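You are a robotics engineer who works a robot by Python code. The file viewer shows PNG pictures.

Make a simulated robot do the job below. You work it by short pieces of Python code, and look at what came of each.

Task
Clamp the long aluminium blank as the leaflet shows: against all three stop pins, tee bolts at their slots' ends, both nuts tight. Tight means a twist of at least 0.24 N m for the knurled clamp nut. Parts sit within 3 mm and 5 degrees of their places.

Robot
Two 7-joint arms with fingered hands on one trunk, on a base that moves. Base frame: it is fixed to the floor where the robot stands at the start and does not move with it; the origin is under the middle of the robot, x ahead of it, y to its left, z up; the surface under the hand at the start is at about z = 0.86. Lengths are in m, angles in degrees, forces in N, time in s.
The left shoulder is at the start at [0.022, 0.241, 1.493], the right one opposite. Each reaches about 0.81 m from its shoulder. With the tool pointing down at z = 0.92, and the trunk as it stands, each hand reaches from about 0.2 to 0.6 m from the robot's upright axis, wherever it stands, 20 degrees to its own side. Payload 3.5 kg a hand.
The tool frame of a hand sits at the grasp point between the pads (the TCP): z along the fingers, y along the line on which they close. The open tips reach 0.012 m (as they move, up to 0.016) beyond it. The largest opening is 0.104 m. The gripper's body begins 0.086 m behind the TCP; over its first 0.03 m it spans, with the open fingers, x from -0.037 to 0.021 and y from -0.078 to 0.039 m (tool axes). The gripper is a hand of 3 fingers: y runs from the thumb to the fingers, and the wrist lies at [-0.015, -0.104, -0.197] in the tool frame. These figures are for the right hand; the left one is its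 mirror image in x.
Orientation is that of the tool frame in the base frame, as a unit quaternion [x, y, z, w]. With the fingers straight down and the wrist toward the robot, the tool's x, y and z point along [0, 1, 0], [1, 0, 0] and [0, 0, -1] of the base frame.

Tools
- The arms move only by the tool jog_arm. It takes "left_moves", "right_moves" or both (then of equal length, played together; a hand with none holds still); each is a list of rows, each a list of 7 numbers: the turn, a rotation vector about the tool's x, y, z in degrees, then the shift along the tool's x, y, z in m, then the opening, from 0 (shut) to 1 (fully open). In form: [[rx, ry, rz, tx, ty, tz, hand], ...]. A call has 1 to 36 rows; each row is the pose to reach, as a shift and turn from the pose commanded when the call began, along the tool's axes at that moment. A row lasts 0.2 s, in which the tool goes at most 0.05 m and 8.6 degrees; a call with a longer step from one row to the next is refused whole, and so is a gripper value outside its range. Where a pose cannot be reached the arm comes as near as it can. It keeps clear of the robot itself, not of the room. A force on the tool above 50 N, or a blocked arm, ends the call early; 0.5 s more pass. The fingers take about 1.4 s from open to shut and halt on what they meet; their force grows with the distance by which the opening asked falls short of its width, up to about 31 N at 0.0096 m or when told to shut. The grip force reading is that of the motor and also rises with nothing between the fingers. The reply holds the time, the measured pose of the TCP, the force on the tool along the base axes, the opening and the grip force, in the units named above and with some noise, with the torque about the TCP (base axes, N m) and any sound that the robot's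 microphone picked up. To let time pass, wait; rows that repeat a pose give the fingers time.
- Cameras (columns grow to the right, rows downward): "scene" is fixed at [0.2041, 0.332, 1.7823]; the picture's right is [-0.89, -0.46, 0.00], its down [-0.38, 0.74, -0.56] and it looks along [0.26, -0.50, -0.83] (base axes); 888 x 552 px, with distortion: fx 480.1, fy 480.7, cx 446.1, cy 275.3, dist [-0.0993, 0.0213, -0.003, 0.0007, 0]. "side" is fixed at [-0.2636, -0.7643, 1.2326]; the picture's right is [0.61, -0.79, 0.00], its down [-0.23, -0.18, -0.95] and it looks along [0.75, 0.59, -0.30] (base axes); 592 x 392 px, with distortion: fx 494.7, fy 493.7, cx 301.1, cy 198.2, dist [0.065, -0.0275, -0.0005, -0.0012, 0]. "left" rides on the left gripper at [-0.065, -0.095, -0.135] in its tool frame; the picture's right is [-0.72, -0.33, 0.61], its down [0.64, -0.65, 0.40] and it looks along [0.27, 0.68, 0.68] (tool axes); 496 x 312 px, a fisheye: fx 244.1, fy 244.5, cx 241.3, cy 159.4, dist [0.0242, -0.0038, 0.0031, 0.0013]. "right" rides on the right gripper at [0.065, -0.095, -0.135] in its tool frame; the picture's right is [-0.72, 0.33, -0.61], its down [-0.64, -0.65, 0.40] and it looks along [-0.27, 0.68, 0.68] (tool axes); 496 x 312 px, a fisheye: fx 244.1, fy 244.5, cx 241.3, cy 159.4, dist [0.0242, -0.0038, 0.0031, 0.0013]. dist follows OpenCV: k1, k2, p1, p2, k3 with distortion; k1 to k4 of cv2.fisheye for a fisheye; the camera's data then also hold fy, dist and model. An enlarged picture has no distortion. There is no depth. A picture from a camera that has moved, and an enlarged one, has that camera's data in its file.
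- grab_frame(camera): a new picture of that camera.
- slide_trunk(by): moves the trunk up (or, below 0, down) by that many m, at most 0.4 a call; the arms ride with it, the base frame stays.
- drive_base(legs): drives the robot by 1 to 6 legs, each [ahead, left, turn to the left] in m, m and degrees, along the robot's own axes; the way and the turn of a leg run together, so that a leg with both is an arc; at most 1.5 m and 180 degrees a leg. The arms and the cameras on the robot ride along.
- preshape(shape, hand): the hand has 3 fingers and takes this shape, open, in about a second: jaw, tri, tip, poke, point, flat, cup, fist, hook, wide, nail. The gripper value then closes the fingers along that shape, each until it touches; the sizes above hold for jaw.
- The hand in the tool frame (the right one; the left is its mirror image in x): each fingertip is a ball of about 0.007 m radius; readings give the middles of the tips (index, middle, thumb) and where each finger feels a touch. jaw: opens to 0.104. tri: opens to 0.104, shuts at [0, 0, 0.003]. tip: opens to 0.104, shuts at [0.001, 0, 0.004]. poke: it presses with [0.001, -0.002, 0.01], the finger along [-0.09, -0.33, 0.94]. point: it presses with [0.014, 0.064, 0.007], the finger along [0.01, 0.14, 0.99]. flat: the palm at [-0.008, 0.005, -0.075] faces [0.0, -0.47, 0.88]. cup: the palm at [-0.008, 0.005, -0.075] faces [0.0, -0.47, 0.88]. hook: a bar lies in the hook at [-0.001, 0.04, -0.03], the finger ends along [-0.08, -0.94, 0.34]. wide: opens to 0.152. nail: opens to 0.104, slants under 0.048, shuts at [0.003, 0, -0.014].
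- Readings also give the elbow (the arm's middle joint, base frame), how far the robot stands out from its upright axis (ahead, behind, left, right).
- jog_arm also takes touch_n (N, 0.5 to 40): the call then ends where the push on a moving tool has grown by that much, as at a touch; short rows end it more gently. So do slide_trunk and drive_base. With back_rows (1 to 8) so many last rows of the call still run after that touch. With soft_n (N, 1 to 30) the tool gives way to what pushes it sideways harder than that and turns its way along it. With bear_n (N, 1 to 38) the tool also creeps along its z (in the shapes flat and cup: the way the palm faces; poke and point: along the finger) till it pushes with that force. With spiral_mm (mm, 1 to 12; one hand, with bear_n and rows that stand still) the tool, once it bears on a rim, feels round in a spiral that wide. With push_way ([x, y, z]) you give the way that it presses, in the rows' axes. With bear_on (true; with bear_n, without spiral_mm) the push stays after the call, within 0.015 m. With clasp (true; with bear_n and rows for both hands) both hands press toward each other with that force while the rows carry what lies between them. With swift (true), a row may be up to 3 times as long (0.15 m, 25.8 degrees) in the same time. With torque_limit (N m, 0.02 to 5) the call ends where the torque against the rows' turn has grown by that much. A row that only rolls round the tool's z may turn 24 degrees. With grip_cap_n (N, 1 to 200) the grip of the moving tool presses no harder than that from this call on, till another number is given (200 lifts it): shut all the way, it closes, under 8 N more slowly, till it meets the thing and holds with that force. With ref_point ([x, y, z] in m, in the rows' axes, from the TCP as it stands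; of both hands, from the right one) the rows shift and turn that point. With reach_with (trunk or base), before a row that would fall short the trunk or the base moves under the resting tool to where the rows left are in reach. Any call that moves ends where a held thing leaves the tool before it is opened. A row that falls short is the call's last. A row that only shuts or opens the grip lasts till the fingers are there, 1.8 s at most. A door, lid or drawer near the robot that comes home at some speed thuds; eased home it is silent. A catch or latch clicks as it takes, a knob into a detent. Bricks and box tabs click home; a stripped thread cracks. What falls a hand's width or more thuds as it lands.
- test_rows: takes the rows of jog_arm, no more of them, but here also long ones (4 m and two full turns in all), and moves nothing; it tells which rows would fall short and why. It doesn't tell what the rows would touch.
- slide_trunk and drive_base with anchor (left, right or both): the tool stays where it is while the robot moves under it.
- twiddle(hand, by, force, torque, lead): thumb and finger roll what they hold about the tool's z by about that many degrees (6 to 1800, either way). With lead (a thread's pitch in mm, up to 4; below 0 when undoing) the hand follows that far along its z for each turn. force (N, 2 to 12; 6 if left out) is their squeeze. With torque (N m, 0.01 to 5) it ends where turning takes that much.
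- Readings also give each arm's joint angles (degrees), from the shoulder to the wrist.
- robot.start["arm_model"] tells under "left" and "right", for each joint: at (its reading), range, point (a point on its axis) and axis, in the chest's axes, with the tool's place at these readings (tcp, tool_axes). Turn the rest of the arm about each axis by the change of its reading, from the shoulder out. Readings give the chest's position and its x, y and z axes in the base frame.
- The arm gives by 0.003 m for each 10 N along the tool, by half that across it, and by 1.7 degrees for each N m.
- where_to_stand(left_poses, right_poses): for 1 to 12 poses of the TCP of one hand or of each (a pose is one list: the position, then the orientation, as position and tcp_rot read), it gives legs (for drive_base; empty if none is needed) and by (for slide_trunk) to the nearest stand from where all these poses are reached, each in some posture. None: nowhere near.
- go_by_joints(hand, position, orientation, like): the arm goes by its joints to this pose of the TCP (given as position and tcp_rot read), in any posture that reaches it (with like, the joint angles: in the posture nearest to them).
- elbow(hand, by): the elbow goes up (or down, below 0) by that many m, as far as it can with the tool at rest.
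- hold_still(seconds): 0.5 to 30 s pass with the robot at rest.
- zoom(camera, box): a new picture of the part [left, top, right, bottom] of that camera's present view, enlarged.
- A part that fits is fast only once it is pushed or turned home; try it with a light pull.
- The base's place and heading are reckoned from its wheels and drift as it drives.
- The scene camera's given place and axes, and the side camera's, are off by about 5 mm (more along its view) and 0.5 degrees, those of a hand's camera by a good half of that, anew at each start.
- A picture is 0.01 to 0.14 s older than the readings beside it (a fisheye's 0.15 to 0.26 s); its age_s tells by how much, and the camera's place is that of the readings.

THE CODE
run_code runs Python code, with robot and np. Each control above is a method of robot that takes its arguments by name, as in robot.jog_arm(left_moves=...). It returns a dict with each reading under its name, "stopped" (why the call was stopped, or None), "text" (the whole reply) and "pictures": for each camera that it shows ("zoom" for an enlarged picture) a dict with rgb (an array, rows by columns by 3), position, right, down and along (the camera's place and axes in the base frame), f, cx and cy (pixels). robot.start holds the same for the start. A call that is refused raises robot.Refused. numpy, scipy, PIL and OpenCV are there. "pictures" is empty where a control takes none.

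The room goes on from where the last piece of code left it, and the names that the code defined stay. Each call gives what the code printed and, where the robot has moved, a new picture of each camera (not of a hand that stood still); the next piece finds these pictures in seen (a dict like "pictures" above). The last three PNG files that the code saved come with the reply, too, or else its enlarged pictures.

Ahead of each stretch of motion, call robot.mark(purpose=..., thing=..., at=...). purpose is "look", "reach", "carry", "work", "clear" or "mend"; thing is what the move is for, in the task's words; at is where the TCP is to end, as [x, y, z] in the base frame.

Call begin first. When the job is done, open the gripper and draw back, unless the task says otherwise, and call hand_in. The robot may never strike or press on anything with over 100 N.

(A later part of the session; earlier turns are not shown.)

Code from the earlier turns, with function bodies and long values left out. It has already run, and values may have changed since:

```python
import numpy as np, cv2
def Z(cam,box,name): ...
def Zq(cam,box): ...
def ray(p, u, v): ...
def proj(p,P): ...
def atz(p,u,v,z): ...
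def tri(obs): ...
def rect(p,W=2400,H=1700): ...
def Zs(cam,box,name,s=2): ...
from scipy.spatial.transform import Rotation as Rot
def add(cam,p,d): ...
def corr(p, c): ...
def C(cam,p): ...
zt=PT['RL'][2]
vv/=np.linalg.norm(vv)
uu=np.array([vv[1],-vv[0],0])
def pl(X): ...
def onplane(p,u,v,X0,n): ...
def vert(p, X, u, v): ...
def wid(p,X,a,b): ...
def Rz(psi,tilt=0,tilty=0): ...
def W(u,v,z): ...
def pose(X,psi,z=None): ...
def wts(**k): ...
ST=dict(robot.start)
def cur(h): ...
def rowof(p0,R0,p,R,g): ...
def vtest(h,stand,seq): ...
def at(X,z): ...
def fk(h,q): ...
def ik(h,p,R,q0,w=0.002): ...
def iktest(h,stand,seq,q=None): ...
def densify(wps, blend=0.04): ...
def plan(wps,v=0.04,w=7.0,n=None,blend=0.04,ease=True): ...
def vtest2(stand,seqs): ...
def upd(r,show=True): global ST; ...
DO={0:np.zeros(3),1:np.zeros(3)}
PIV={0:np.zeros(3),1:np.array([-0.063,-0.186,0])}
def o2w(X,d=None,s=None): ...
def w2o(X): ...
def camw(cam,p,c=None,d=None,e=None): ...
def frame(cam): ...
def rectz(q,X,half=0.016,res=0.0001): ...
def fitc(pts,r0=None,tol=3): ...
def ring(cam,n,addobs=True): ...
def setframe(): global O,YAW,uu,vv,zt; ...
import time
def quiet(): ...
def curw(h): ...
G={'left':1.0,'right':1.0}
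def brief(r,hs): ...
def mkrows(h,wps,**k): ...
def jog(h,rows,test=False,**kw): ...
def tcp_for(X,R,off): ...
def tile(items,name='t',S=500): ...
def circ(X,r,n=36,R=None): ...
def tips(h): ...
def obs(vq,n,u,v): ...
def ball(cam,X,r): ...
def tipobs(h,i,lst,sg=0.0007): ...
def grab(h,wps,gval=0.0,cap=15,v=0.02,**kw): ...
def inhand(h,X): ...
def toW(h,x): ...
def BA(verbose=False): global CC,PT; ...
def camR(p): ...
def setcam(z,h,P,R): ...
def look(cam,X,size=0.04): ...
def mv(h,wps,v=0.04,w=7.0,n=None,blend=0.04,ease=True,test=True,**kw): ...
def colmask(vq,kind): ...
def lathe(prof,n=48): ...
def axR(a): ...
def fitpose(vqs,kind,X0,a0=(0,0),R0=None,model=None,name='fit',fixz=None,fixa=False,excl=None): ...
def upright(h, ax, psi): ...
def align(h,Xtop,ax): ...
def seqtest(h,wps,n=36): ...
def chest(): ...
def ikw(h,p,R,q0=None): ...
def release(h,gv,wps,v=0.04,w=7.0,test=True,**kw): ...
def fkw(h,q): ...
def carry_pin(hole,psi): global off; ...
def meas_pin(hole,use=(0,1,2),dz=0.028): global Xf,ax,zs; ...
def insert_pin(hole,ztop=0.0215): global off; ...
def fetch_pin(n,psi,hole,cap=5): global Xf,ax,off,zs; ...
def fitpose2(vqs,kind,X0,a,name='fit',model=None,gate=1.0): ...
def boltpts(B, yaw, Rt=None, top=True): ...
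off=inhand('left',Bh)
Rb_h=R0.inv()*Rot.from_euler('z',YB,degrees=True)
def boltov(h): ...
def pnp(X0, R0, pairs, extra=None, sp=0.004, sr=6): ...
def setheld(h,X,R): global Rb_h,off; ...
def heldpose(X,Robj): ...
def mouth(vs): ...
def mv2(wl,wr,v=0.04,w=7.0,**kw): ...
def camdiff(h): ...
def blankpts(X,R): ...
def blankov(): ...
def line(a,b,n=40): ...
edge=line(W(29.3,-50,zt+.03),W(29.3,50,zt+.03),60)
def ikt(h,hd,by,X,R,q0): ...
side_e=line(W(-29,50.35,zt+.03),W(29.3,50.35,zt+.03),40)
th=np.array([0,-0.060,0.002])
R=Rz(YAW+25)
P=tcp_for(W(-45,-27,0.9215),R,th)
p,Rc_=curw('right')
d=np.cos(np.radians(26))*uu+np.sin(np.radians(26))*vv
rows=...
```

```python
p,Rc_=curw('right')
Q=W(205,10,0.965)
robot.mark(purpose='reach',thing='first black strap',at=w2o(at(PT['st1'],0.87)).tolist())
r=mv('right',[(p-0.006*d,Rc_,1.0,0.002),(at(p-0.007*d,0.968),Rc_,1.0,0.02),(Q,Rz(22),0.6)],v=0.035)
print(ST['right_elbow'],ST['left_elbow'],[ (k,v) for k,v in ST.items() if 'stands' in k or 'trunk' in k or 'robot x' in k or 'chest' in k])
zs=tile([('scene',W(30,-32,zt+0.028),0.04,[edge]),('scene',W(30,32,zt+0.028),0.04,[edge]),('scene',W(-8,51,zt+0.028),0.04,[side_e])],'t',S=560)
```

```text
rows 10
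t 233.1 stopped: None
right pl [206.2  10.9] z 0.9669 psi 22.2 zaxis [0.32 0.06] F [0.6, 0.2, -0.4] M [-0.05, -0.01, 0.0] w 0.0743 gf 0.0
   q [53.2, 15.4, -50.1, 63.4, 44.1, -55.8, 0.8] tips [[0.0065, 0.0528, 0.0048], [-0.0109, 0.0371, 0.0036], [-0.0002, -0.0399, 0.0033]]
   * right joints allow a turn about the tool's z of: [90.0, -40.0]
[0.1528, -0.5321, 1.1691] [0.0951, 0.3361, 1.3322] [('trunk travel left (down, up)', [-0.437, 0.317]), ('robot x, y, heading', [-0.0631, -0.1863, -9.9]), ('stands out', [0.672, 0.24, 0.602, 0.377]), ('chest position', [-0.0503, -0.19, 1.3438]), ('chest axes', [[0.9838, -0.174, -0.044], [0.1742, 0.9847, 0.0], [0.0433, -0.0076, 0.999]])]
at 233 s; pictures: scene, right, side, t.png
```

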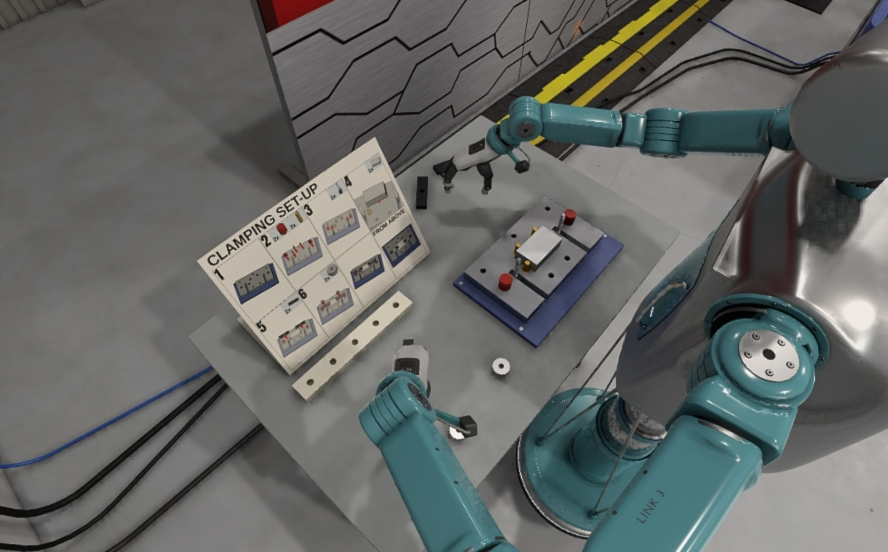

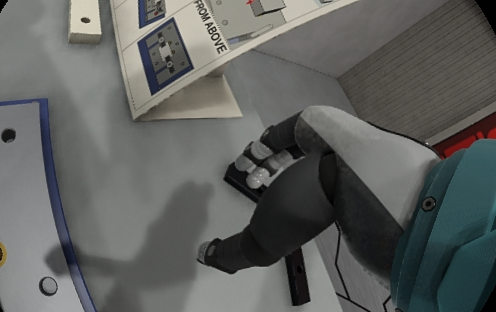

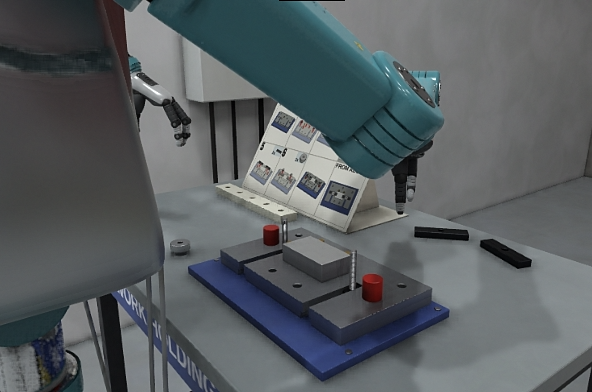

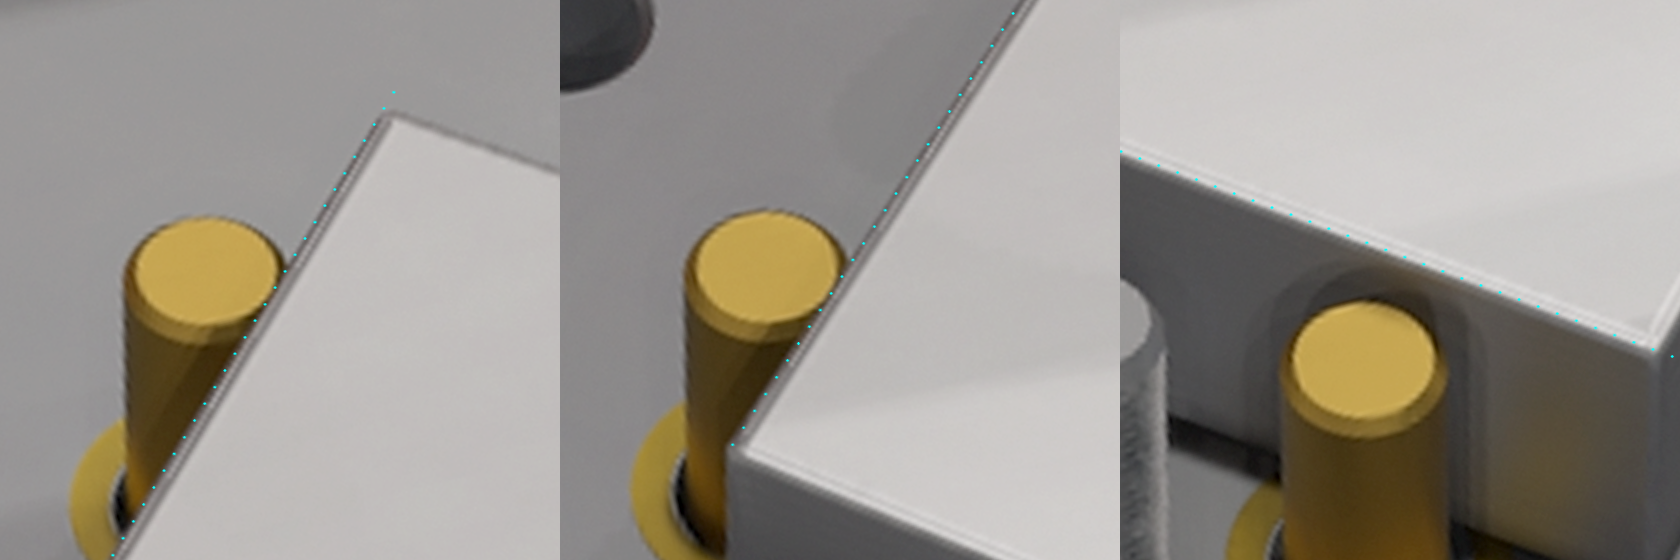

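```python
r=robot.grab_frame(camera='right');print(r['text'][:1500])
zs=tile([('scene',toW('right',[0,0.02,-0.02]),0.14,[tips('right')[i:i+1] for i in range(3)]),('right',toW('right',[0,0.03,-0.01]),0.10,[tips('right')[i:i+1] for i in range(3)]),('side',toW('right',[0,0.02,-0.02]),0.14,[tips('right')[i:i+1] for i in range(3)])],'t',S=560)
```

```text
taken
at 233 s; pictures: t.png
```

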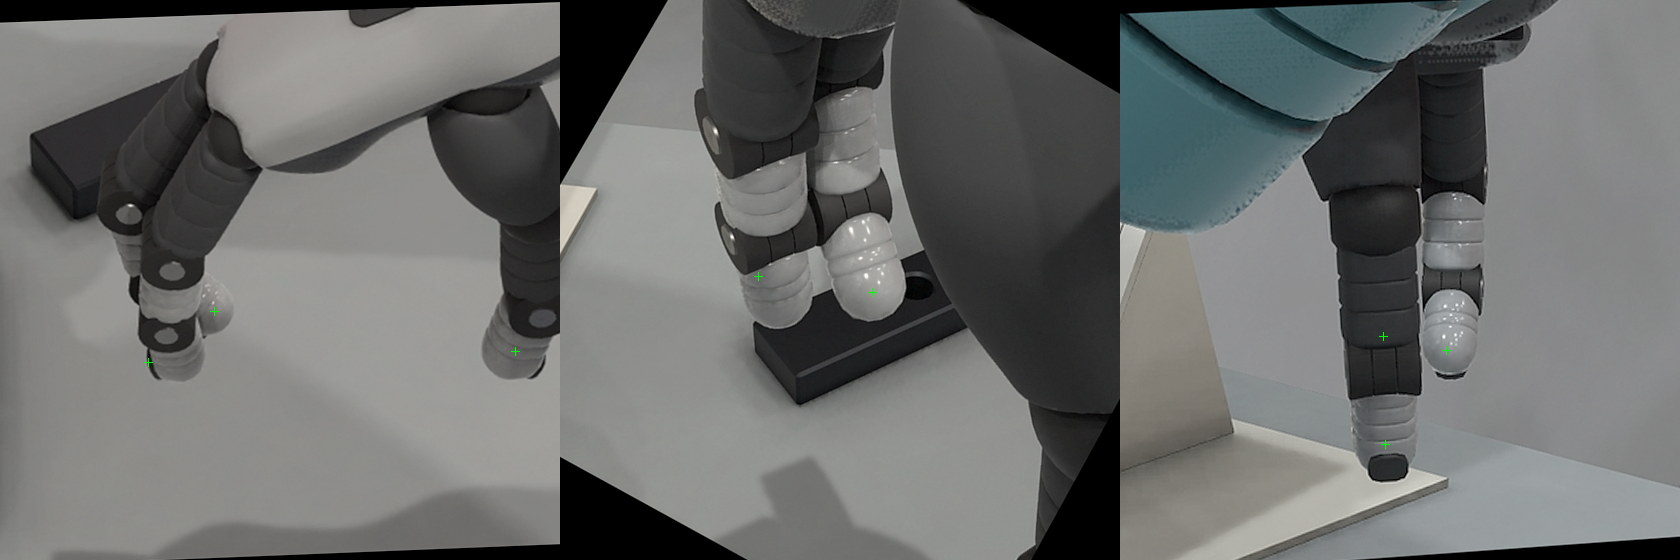

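```python
robot.mark(purpose='reach',thing='first black strap',at=w2o(at(PT['st1'],0.87)).tolist())
r=upd(robot.drive_base(legs=[[0,0,28]],anchor='right'),False)
x,y,h0=ST['robot x, y, heading'];print(x,y,h0)
Dold=DO[1].copy();B=np.array([x,y,0.]);Bw=o2w(B)
DO[2]=np.r_[(Bw-B)[:2],Dold[2]];PIV[2]=B;STANCE=2
brief(r,['right','left'])
if r['stopped'] is None:
    r=upd(robot.slide_trunk(by=-0.06),False);brief(r,['right','left'])
print(ST['right_elbow'],ST['left_elbow'],[ (k,v) for k,v in ST.items() if 'stands' in k or 'trunk' in k or 'robot x' in k or 'chest' in k])
```

```text
-0.0647 -0.1894 18.2
t 238.0 stopped: None
right pl [207.6  14.2] z 0.9665 psi 22.6 zaxis [ 0.54 -0.22] F [0.2, -0.6, -0.5] M [0.02, -0.02, -0.02] w 0.063 gf 0.0
   q [24.8, 58.5, -34.6, 99.9, 43.1, -53.0, 27.8] tips [[0.0066, 0.0383, 0.0036], [-0.0108, 0.039, 0.0043], [0.0004, -0.0386, 0.0027]]
left pl [-291.5  569. ] z 1.0414 psi -32.3 zaxis [0.24 0.52] F [0.8, -0.3, 0.7] M [-0.02, -0.02, -0.02] w 0.0839 gf 0.0
   q [86.2, 89.1, -103.9, 112.4, 105.6, -39.7, -40.3] tips [[-0.0055, 0.0484, 0.0038], [0.0111, 0.0494, 0.004], [-0.0003, -0.049, 0.0027]]
t 239.3 stopped: None
right pl [206.4  12.6] z 0.9076 psi 22.6 zaxis [ 0.54 -0.22] F [-0.8, 0.7, -0.2] M [0.05, -0.01, 0.01] w 0.063 gf 0.1
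   q [19.8, 55.9, -25.6, 102.4, 41.5, -56.1, 24.7] tips [[0.0066, 0.0383, 0.0036], [-0.0108, 0.039, 0.0043], [0.0004, -0.0386, 0.0027]]
left pl [-292.3  569.2] z 0.9826 psi -32.3 zaxis [0.34 0.58] F [-0.3, 0.0, 0.0] M [-0.04, 0.03, -0.01] w 0.0839 gf 0.1
   q [83.7, 91.0, -100.0, 114.4, 104.9, -39.4, -40.1] tips [[-0.0055, 0.0484, 0.0038], [0.0111, 0.0494, 0.004], [-0.0003, -0.049, 0.0027]]
[0.1994, -0.607, 1.1158] [-0.1745, 0.3516, 1.2712] [('trunk travel left (down, up)', [-0.377, 0.377]), ('robot x, y, heading', [-0.0647, -0.1894, 18.2]), ('stands out', [0.558, 0.24, 0.603, 0.559]), ('chest position', [-0.0414, -0.1792, 1.2836]), ('chest axes', [[0.9469, 0.3131, -0.0736], [-0.314, 0.9494, 0.0], [0.0698, 0.0231, 0.9973]])]
at 239 s; pictures: scene, right, left, side
```

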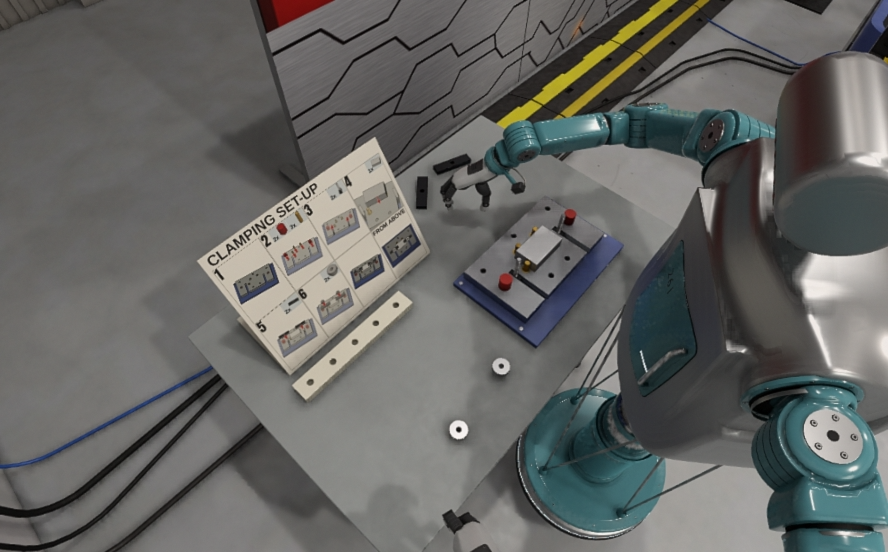

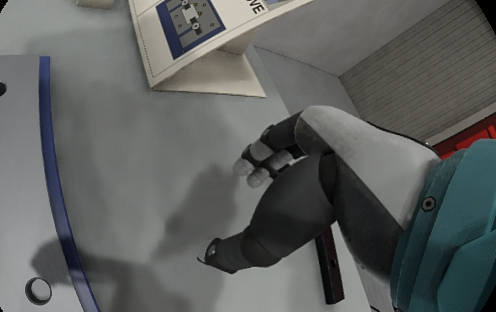

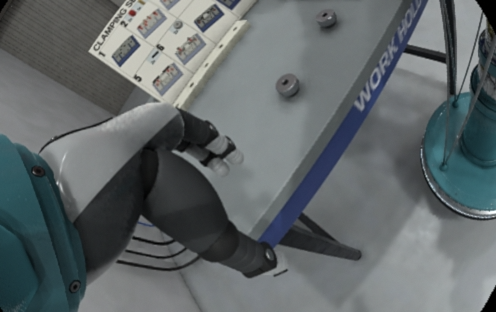

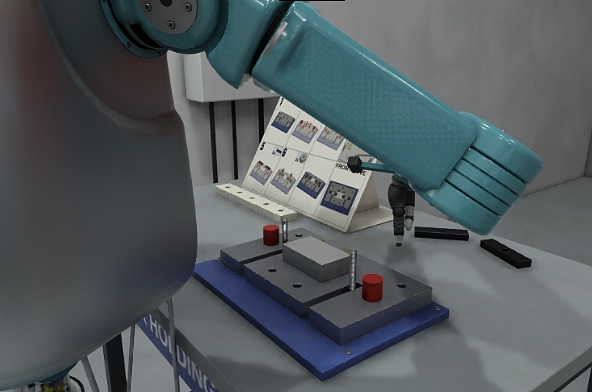

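```python
GAM=0.75
zs=tile([('right',PT['HBM'],0.04,[circ(PT['HBM'],0.006),[PT['HBM']]]),('right',PT['HBL'],0.04,[circ(PT['HBL'],0.006),[PT['HBL']]]),('left',PT['nutA'],0.06,[circ(PT['nutA'],0.0185),[PT['nutA']]]),('left',PT['nutB'],0.06,[circ(PT['nutB'],0.0185),[PT['nutB']]])],'t',S=460)
T=tips('right')
zs2=tile([('scene',T[2],0.04,[T[2:3]]),('side',T[2],0.04,[T[2:3]]),('scene',T[0],0.04,[T[0:1]]),('right',T[2],0.04,[T[2:3]])],'t2',S=460)
```

```text
at 239 s; pictures: t.png, t2.png
```

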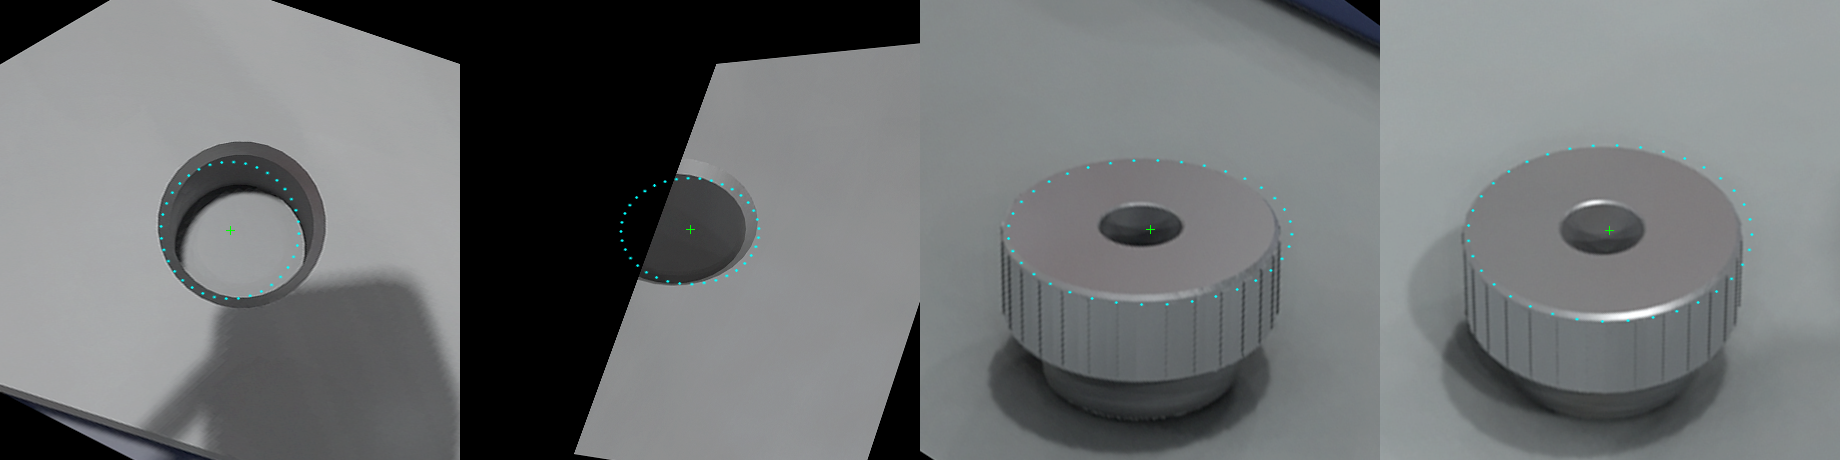

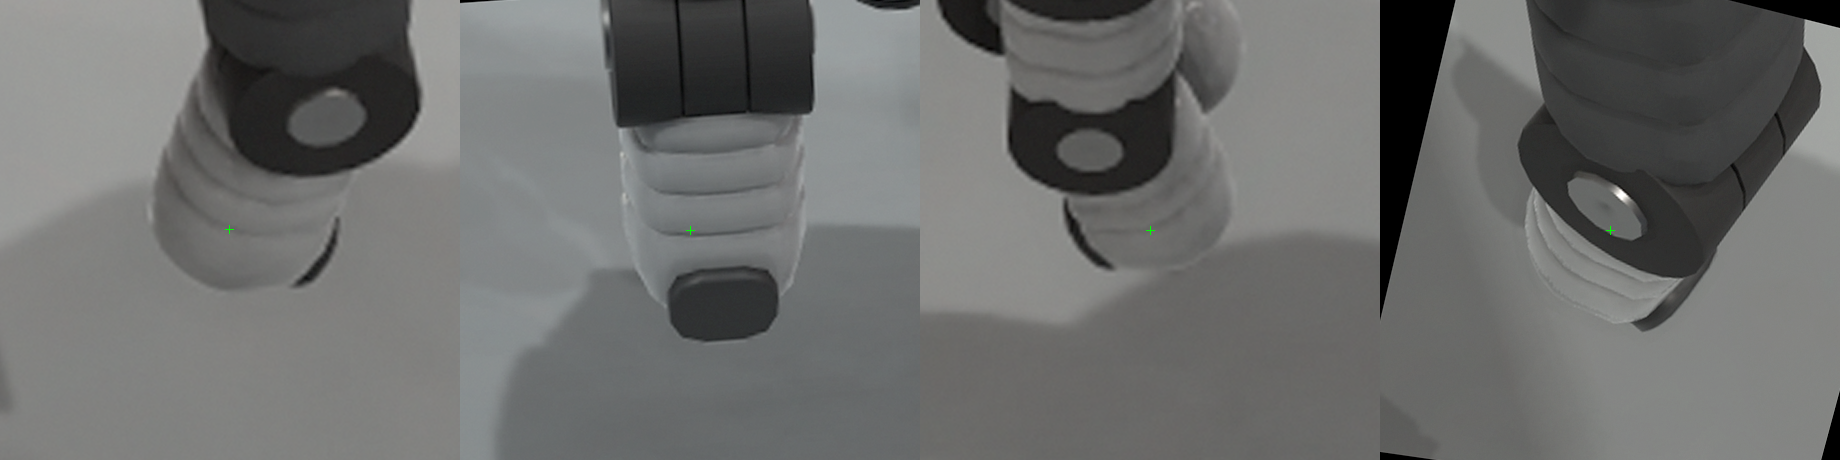

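```python
obs(zs[0],'HBM',241.5,224.5);obs(zs[1],'HBL',215.5,222);obs(zs[2],'nutA',221,224);obs(zs[3],'nutB',222,227)
BA(['nutA','nutB','st1','st2'])
def box(X,R,L=0.104,Wd=0.028,Ht=0.014):
    c=np.array([[a*L/2,b*Wd/2,0] for a,b in((1,1),(1,-1),(-1,-1),(-1,1))]);c2=c-[0,0,Ht]
    P=[line(c[i],c[(i+1)%4],24 if i%2 else 8) for i in range(4)]+[line(c2[i],c2[(i+1)%4],24 if i%2 else 8) for i in range(4)]
    return X+R.apply(np.vstack(P+[circ([0,0,0],0.0055,18)]))
Ry=lambda a:Rot.from_euler('z',a,degrees=True)
GAM=0.45
zs=tile([('scene',PT['st1'],0.13,[box(PT['st1'],Ry(117.1))]),('side',PT['st1'],0.13,[box(PT['st1'],Ry(117.1))])],'t',S=800)
zs2=tile([('scene',PT['st2'],0.13,[box(PT['st2'],Ry(55.6))]),('side',PT['st2'],0.13,[box(PT['st2'],Ry(55.6))])],'t2',S=800)
```

```text
[('scene', [-2.4, 0.0, -3.4], [-0.53, 0.52, 0.01]), ('side', [-2.8, -2.6, -0.5], [-0.0, -0.01, 0.13]), ('left', [1.3, 0.6, -5.1], [-0.18, -0.12, -0.05]), ('right', [1.1, -1.3, -4.3], [-0.14, 0.03, 0.17])]
odo {1: (array([0.3, 1. ]), 0.02), 2: (array([0.8, 0.2]), -0.04)} O [ 0.3099 -0.3425  0.9004] yaw -14.88
rms 0.51 [('left', 'red2', array([0.5, 2.6]))]
shot errs [(('left', 18.9), [0.4, 0.2, -0.0], [-0.03, 0.04, -0.01]), (('right', 239.3), [0.1, -0.1, 0.1], [-0.01, 0.03, 0.02]), (('left', 239.3), [0.2, 0.1, -0.0], [-0.01, 0.05, 0.05])]
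nutA [ 0.2738 -0.0563  0.8824] [-108.4  267.4  -18. ]
nutB [0.2927 0.0983 0.8824] [-129.8  421.6  -17.9]
st1 [ 0.6492 -0.4079  0.8745] [344.8  23.9 -25.9]
st2 [ 0.6278 -0.5374  0.8744] [ 357.4 -106.7  -25.9]
at 239 s; pictures: t.png, t2.png
```

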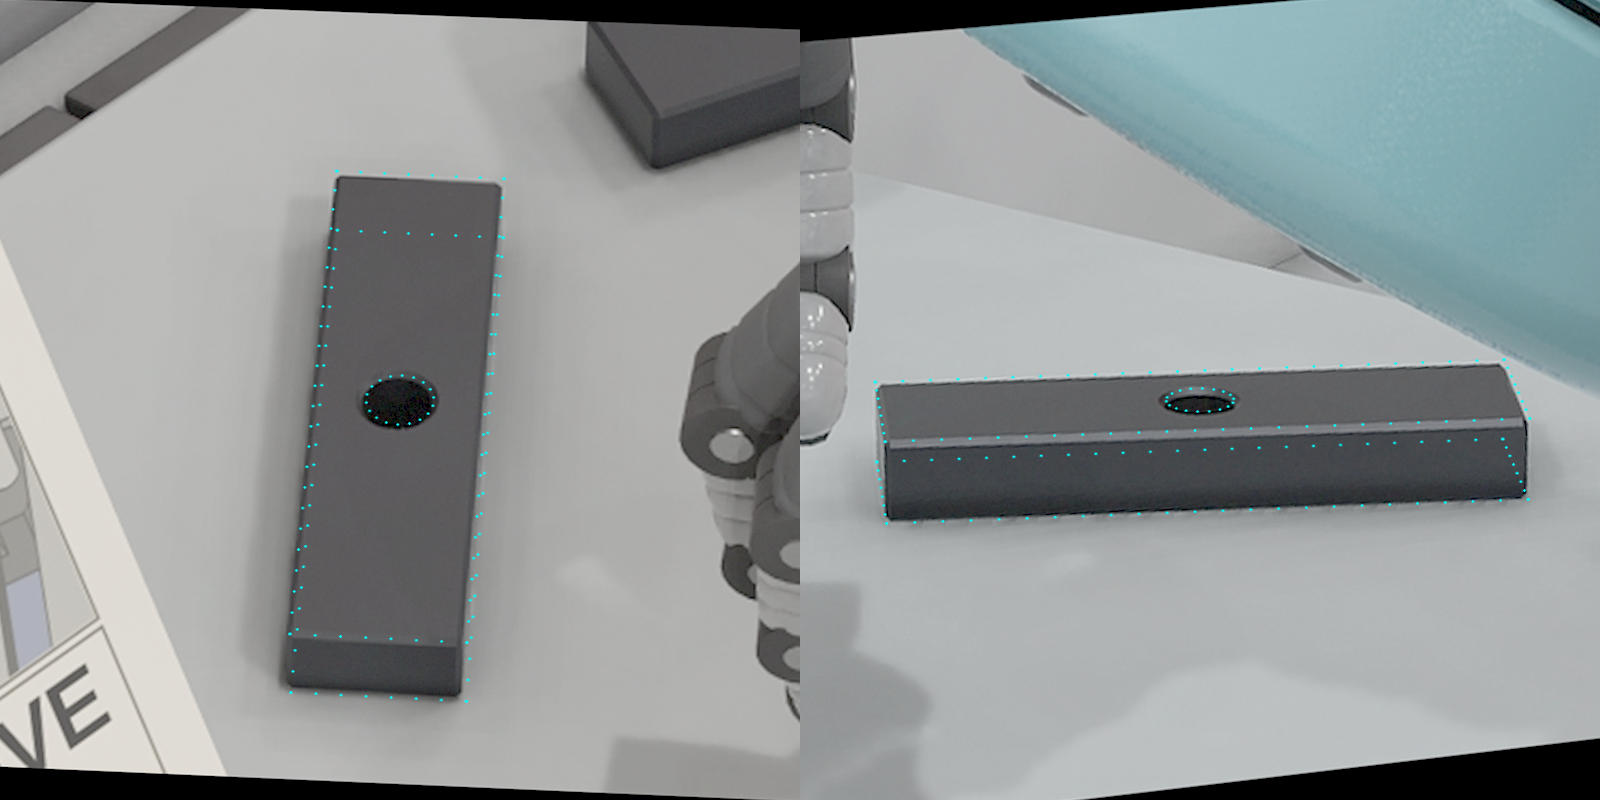

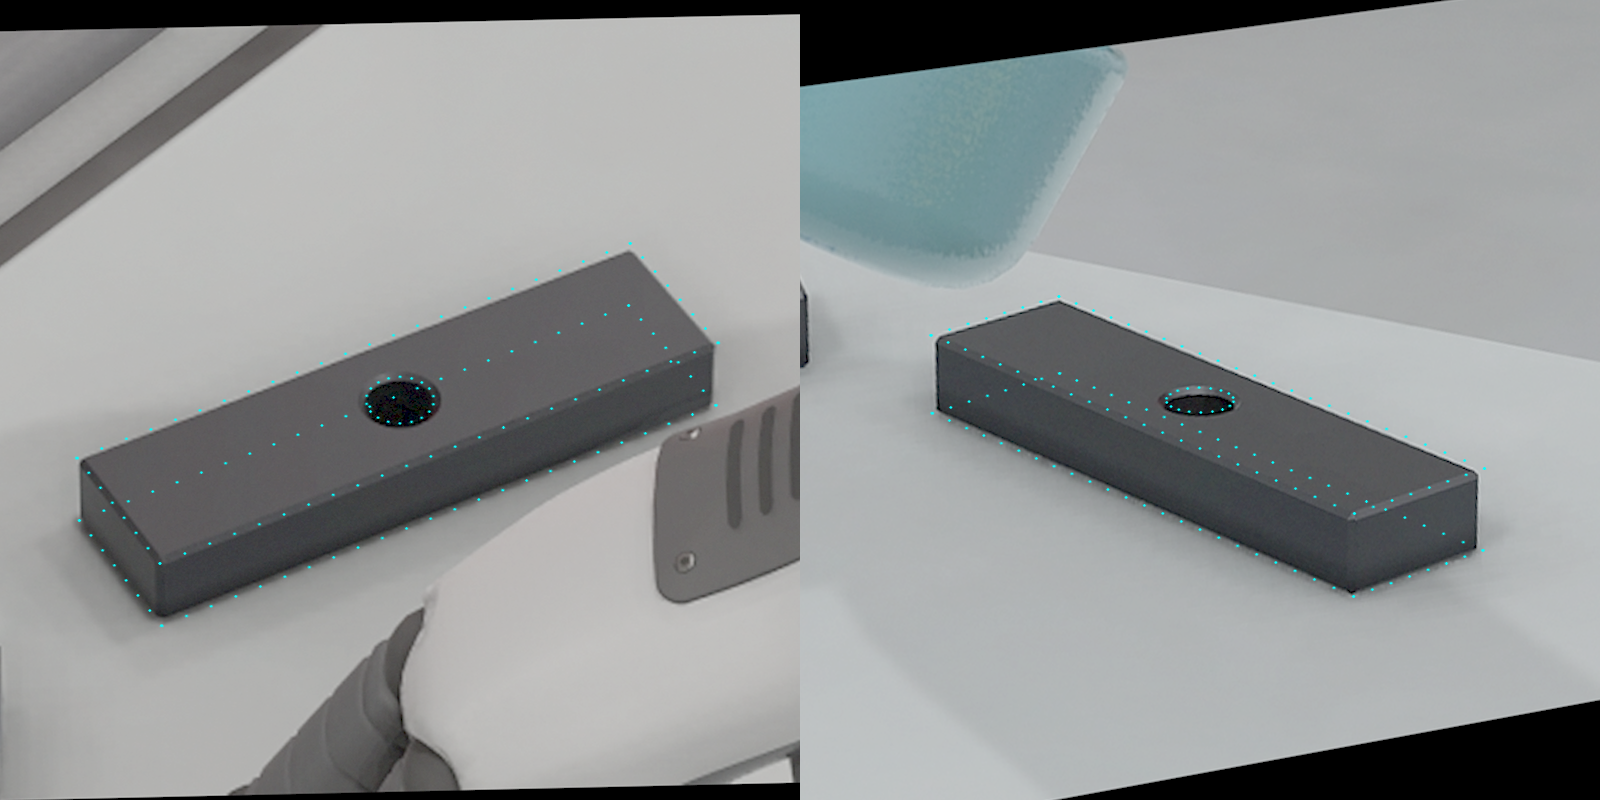

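```python
R=Rz(26.8)
P=at(PT['st1'],0.8745)
robot.mark(purpose='reach',thing='first black strap',at=w2o(P).tolist())
r=mv('right',[(at(P,0.905),R,0.5,0.018),(P,R,0.5)],v=0.035)
GAM=0.5
T=tips('right');print([pl(t).round(1) for t in T], inhand('right',PT['st1']))
ov=[box(PT['st1'],Ry(116.8)),T[0:1],T[1:2],T[2:3]]
zs=tile([('scene',PT['st1'],0.12,ov),('side',PT['st1'],0.12,ov),('right',PT['st1'],0.12,ov)],'t',S=600)
```

```text
rows 7
t 241.1 stopped: None
right pl [345.1  25.2] z 0.8728 psi 26.5 zaxis [0.06 0.1 ] F [0.5, 0.1, 0.6] M [0.02, 0.0, -0.07] w 0.052 gf 0.1
   q [48.7, 37.3, -31.3, 47.0, 59.5, -48.0, -19.8] tips [[0.0051, 0.0329, 0.0033], [-0.0101, 0.0337, 0.0043], [0.0003, -0.034, 0.0026]]
   * right joints allow a turn about the tool's z of: [90.0, -10.0]
[array([366.4,  50.8, -30.8]), array([377.1,  39.9, -31.8]), array([319.4,   3. , -30.2])] [-0.0007 -0.001  -0.0017]
at 241 s; pictures: scene, right, side, t.png
```

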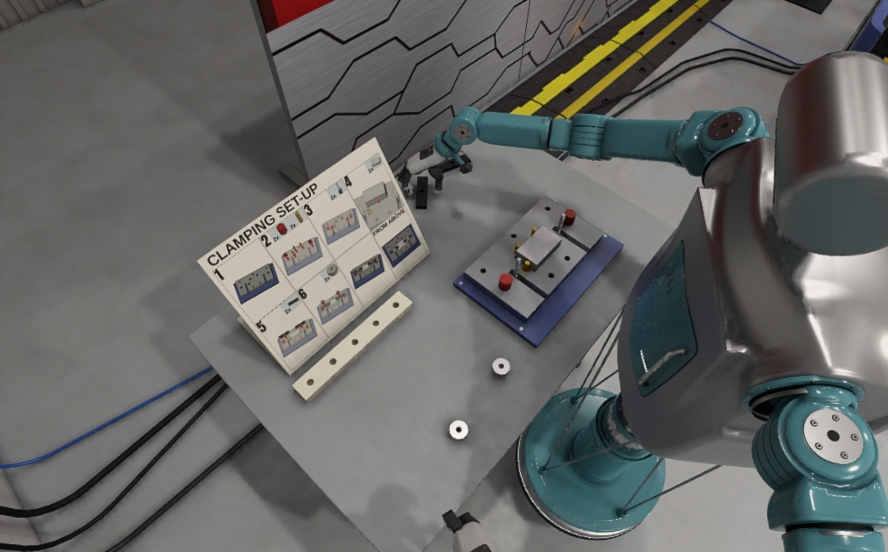

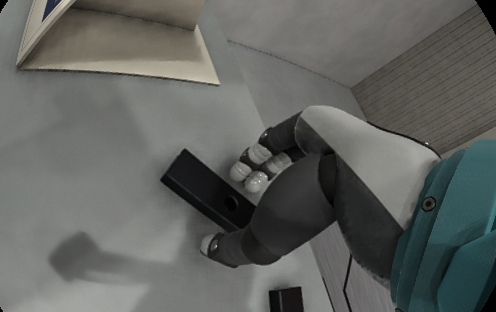

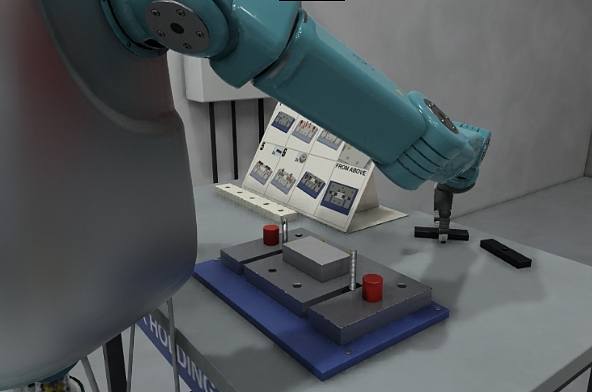

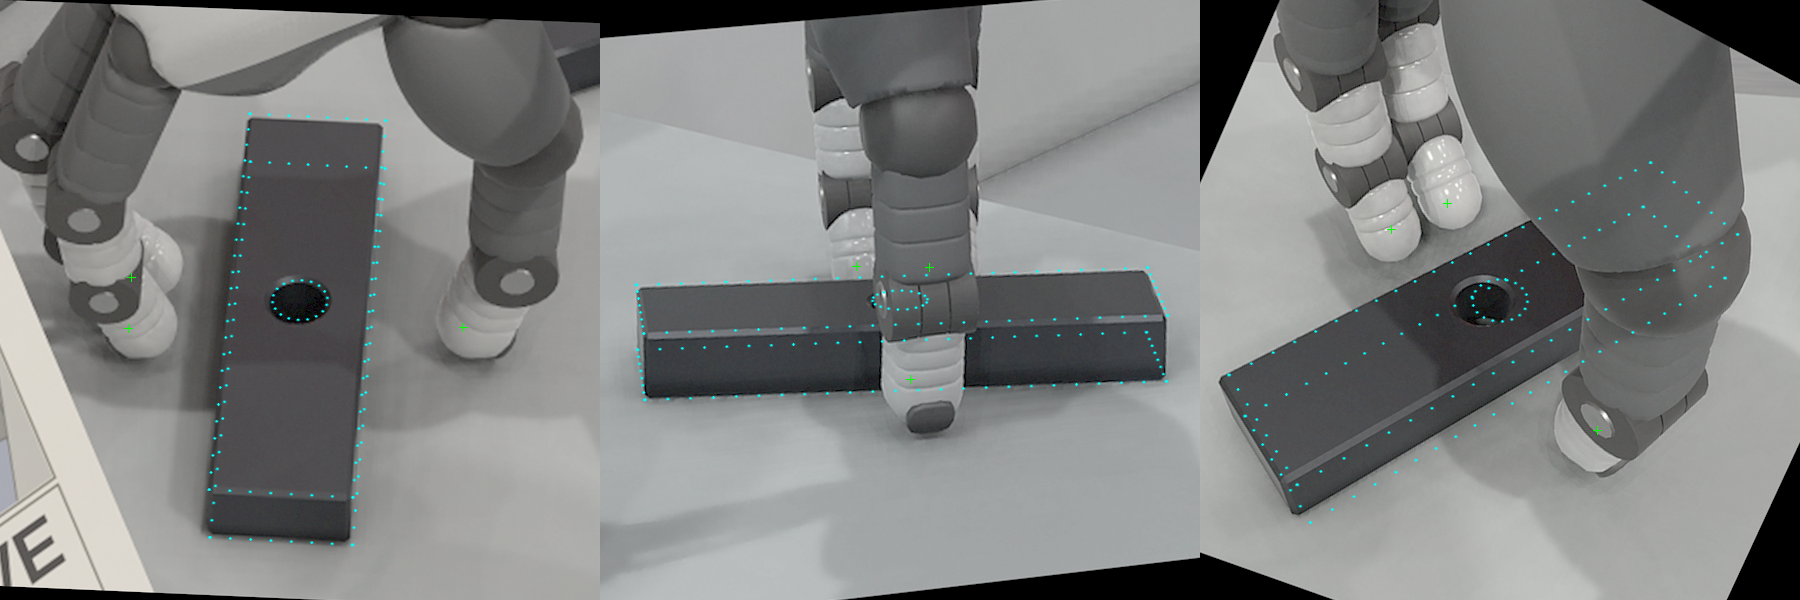

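```python
rows=[[0,0,0,0.002,0,0,0.4],[0,0,0,0.002,0,0,0.0]]
r=jog('right',rows,grip_cap_n=12)
time.sleep(0.3)
T=tips('right');ov=[box(PT['st1'],Ry(116.8)),T[0:1],T[1:2],T[2:3]]
zs=tile([('scene',PT['st1'],0.12,ov),('side',PT['st1'],0.12,ov),('right',PT['st1'],0.12,ov)],'t',S=600)
```

```text
t 243.0 stopped: None
right pl [343.2  26.6] z 0.8728 psi 26.5 zaxis [0.16 0.04] F [0.0, 0.5, -0.4] M [0.02, -0.07, -0.02] w 0.0233 gf 12.2
   q [48.3, 37.5, -31.4, 47.9, 59.1, -48.0, -18.9] tips [[0.0058, 0.0183, 0.0041], [-0.0106, 0.0191, 0.0034], [0.001, -0.0202, 0.0032]]
   * right_touch: [[0.006, 0.013, 0.0041], [-0.0111, 0.0129, 0.0039], [0.0004, -0.0158, 0.0028]]
   * right joints allow a turn about the tool's z of: [90.0, -10.0]
at 243 s; pictures: scene, right, side, t.png
```

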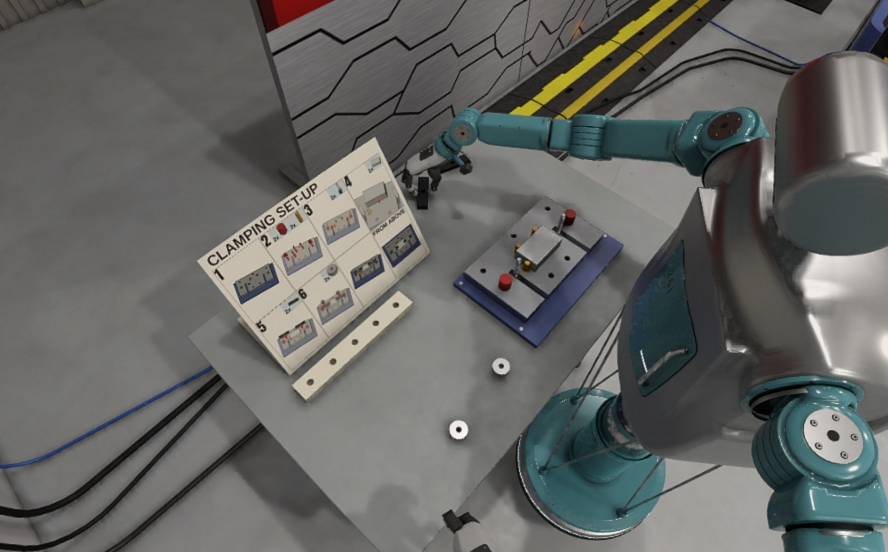

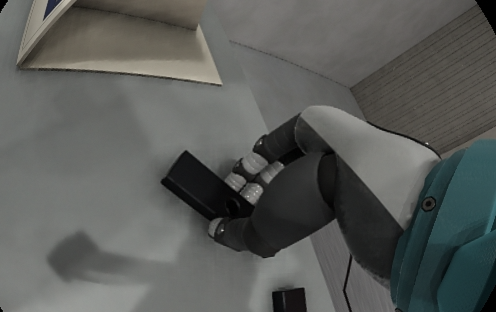

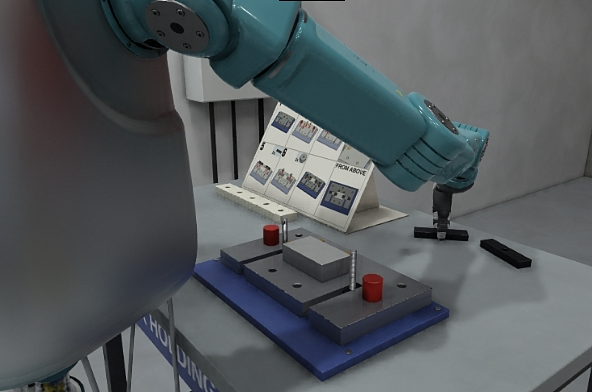

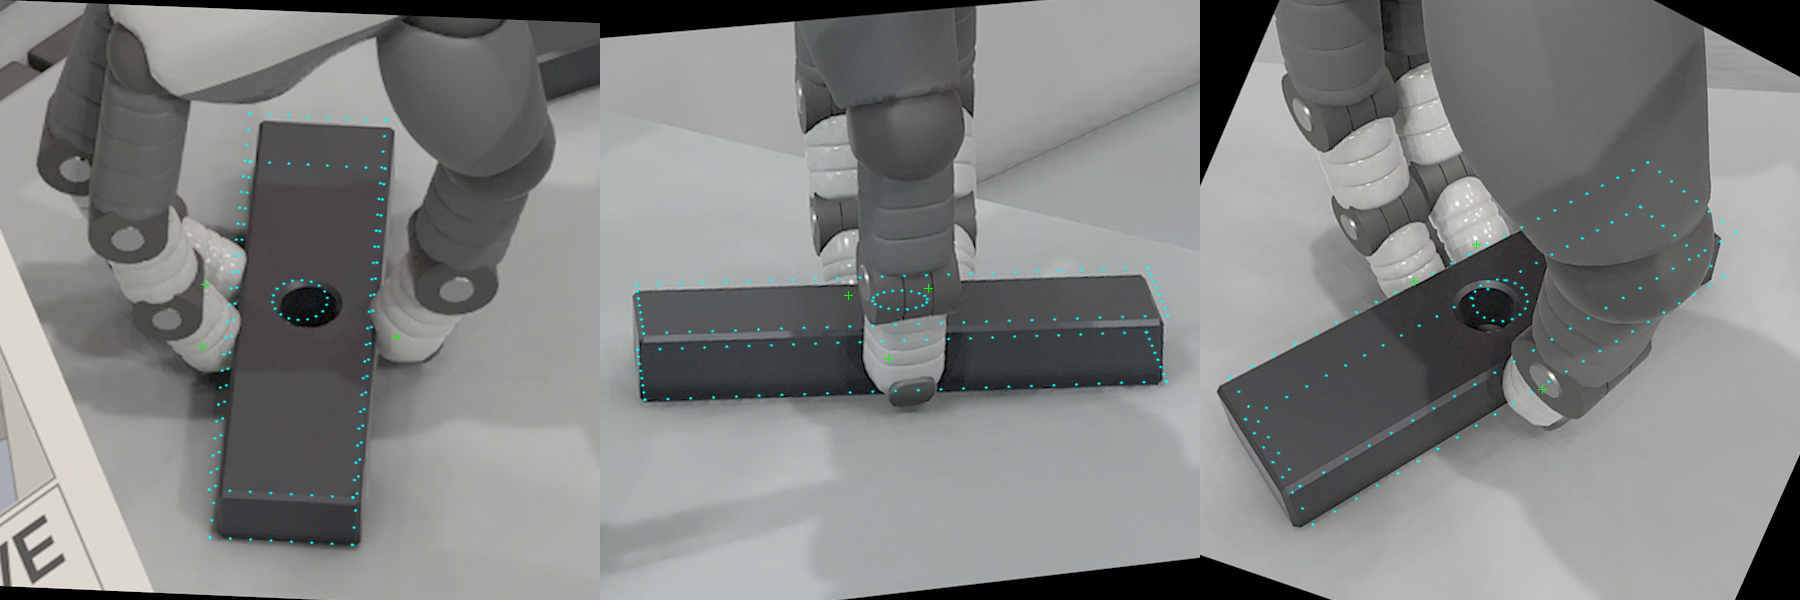

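```python
p,Rc_=curw('right')
Xs=p+Rc_.apply([0,-0.0014,-0.002])
setheld('right',Xs,Ry(116.6));print(off)
ZS=0.9595
SL=W(0,84.05,ZS);SR=W(-0.3,-84.1,ZS)
P,R=heldpose(at(SL,ZS+0.014+0.006),Ry(YAW+90));print(pl(P),P)
print(ikw('right',P,R))
P2,_=heldpose(at(SL,zt+0.044),Ry(YAW+90));print(ikw('right',P2,R))
print(seqtest('right',[(p+[0,0,0.02],Rc_),(W(130,62,0.985),R),(P+[0,0,0.004],R),(P,R),(P2,R)]))
print([(j['range']) for j in robot.start['arm_model']['right']['joints']] if 'joints' in robot.start['arm_model']['right'] else robot.start['arm_model']['right'])
```

```text
[ 0.     -0.0014 -0.002 ]
[ 1.4055 84.0453 77.131 ] [ 0.3328 -0.2617  0.9775]
(array([  67.5568,   44.2277,  -90.1172,  139.6188,   32.0436, -113.9582,  120.7278]), np.float64(0.002234168397779012), array([ 0.3135, -0.5152,  1.1758]))
(array([  45.9532,   42.6449,  -74.716 ,  135.929 ,   16.0135, -115.    ,  106.8857]), np.float64(0.0021832069726543364), array([ 0.2687, -0.5239,  1.1073]))
every row is in reach
{'at': [-13.52, 86.82, -21.81, 123.98, 27.8, -39.45, 64.73], 'range': [[-66.0, 170.0], [-23.0, 147.0], [-147.0, 147.0], [2.0, 144.0], [-164.0, 164.0], [-115.0, 115.0], [-172.0, 172.0]], 'point': [[0.02, -0.1735, 0.0], [0.02, -0.2405, 0.0], [0.0188, -0.3309, -0.0049], [0.0395, -0.5411, -0.0329], [0.1133, -0.5133, -0.0834], [0.2427, -0.4044, -0.1684], [0.2761, -0.4044, -0.2121]], 'axis': [[0.0, -1.0, 0.0], [-0.9723, 0.0, 0.2337], [-0.013, -0.9985, -0.0539], [0.5778, -0.0515, 0.8145], [0.684, 0.5751, -0.4489], [0.7188, -0.4263, 0.5491], [0.6072, 0.0004, -0.7946]], 'slides': [False, False, False, False, False, False, False], 'tcp': [0.3485, -0.3893, -0.3649], 'tool_axes': [[-0.0007, 1.0, -0.0001], [1.0, 0.0007, 0.0067], [0.0067, -0.0001, -1.0]]}
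at 243 s; pictures: scene, side
```

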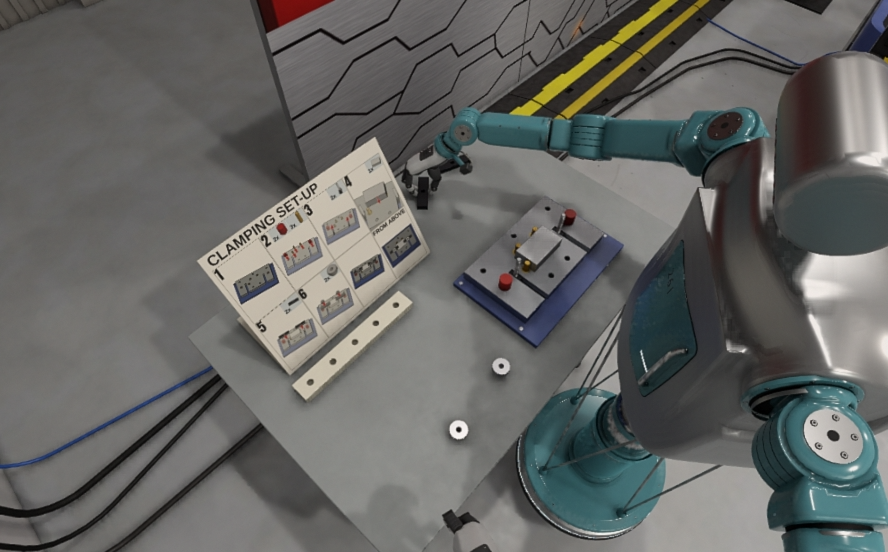

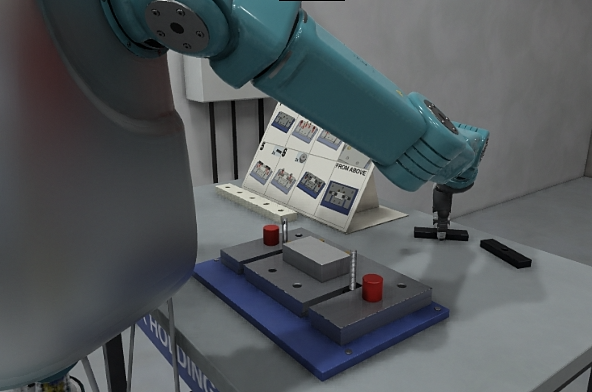

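```python
rng=np.array(robot.start['arm_model']['right']['range'])
def fam(h,X,R,by=0,n=12):
    c,Rc=chest();out=[]
    rs=np.random.RandomState(0);q00=np.array(ST[h+'_joint angles'],float)
    for i in range(n):
        q0=q00+rs.randn(7)*25
        q0=np.clip(q0,rng[:,0]+1,rng[:,1]-1) if h=='right' else q0
        q,e=ik(h,Rc.inv().apply(np.array(X)-[0,0,by]-c),Rc.inv()*R,q0)
        if e<0.1: out.append((q.round(0).tolist(),pl(c+[0,0,by]+Rc.apply(fk(h,q)[2][3])).round(0).tolist()))
    return sorted(out,key=lambda a:a[1][2])
for by in(0,0.09):
    print(by)
    for o in fam('right',P,R,by,8): print('  ',o)
```

```text
0
   ([65.0, 44.0, -87.0, 140.0, 31.0, -115.0, 119.0], [44.0, -168.0, 267.0])
   ([65.0, 44.0, -87.0, 140.0, 31.0, -115.0, 119.0], [44.0, -168.0, 267.0])
   ([65.0, 44.0, -87.0, 140.0, 31.0, -115.0, 119.0], [44.0, -168.0, 267.0])
   ([65.0, 44.0, -87.0, 140.0, 31.0, -115.0, 119.0], [44.0, -168.0, 267.0])
   ([67.0, 44.0, -90.0, 140.0, 32.0, -114.0, 120.0], [47.0, -166.0, 274.0])
   ([70.0, 44.0, -92.0, 140.0, 33.0, -113.0, 122.0], [51.0, -164.0, 282.0])
   ([70.0, 44.0, -92.0, 140.0, 33.0, -113.0, 122.0], [51.0, -164.0, 283.0])
   ([74.0, 44.0, -97.0, 140.0, 35.0, -111.0, 125.0], [56.0, -159.0, 297.0])
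0.09
   ([-5.0, 5.0, -23.0, 129.0, -30.0, -95.0, 48.0], [-245.0, -149.0, 170.0])
   ([-7.0, 1.0, -21.0, 129.0, -32.0, -93.0, 45.0], [-261.0, -137.0, 170.0])
   ([-5.0, 6.0, -24.0, 129.0, -29.0, -95.0, 49.0], [-240.0, -152.0, 170.0])
   ([-6.0, 4.0, -23.0, 129.0, -30.0, -94.0, 47.0], [-249.0, -146.0, 170.0])
   ([-6.0, 3.0, -22.0, 129.0, -31.0, -94.0, 46.0], [-254.0, -143.0, 170.0])
   ([-6.0, 3.0, -22.0, 129.0, -31.0, -93.0, 46.0], [-256.0, -141.0, 170.0])
   ([-3.0, 10.0, -26.0, 129.0, -27.0, -97.0, 53.0], [-223.0, -162.0, 171.0])
   ([-2.0, 13.0, -28.0, 129.0, -25.0, -99.0, 56.0], [-209.0, -170.0, 173.0])
at 243 s; pictures: none, as the robot has not moved
```

```python
robot.mark(purpose='carry',thing='first black strap',at=w2o(P2).tolist())
r=upd(robot.slide_trunk(by=0.11),False);brief(r,['right'])
assert r['stopped'] is None and r['right_grip_width']>0.02
p,Rc_=curw('right')
r=mv('right',[(P+[0,0,0.006]+0.02*uu,R,0.0,0.015),(P,R,0.0)],v=0.03,w=5)
def held(h):
    p,Rr=curw(h);return p+Rr.apply(off),Rr*Rb_h
Xh,Rh=held('right')
ov=[box(Xh,Rh),circ(SL,0.005,18)]
zs=tile([('scene',Xh-[0,0,0.01],0.13,ov),('side',Xh-[0,0,0.01],0.13,ov),('right',Xh-[0,0,0.01],0.13,ov)],'t',S=640)
```

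```text
t 244.9 stopped: None
right pl [343.7  25.5] z 0.9832 psi 26.5 zaxis [0. 0.] F [-0.6, 0.3, -2.8] M [0.0, 0.02, -0.02] w 0.0218 gf 12.2
   q [49.1, 29.2, -16.5, 37.1, 49.0, -50.8, -29.0] tips [[0.0058, 0.0183, 0.0041], [-0.0108, 0.0177, 0.0034], [0.001, -0.0202, 0.0032]]
   * right_touch: [[0.0057, 0.0128, 0.0041], [-0.0108, 0.013, 0.0038], [0.0003, -0.0153, 0.0028]]
rows 15
t 248.2 stopped: None
right pl [ 0.8 83.3] z 0.9782 psi -14.8 zaxis [ 0.07 -0.09] F [-0.5, -0.4, -3.4] M [-0.01, 0.01, 0.02] w 0.0219 gf 11.3
   q [-3.5, 11.9, -27.4, 123.0, -24.4, -94.3, 56.9] tips [[0.0058, 0.0183, 0.0041], [-0.0108, 0.0177, 0.0034], [0.001, -0.0202, 0.0032]]
   * right_touch: [[0.0059, 0.0132, 0.0039], [-0.0106, 0.0133, 0.0034], [-0.0005, -0.0144, 0.0031]]
   * right joints allow a turn about the tool's z of: [30.0, -280.0]
at 248 s; pictures: scene, right, left, side, t.png
```

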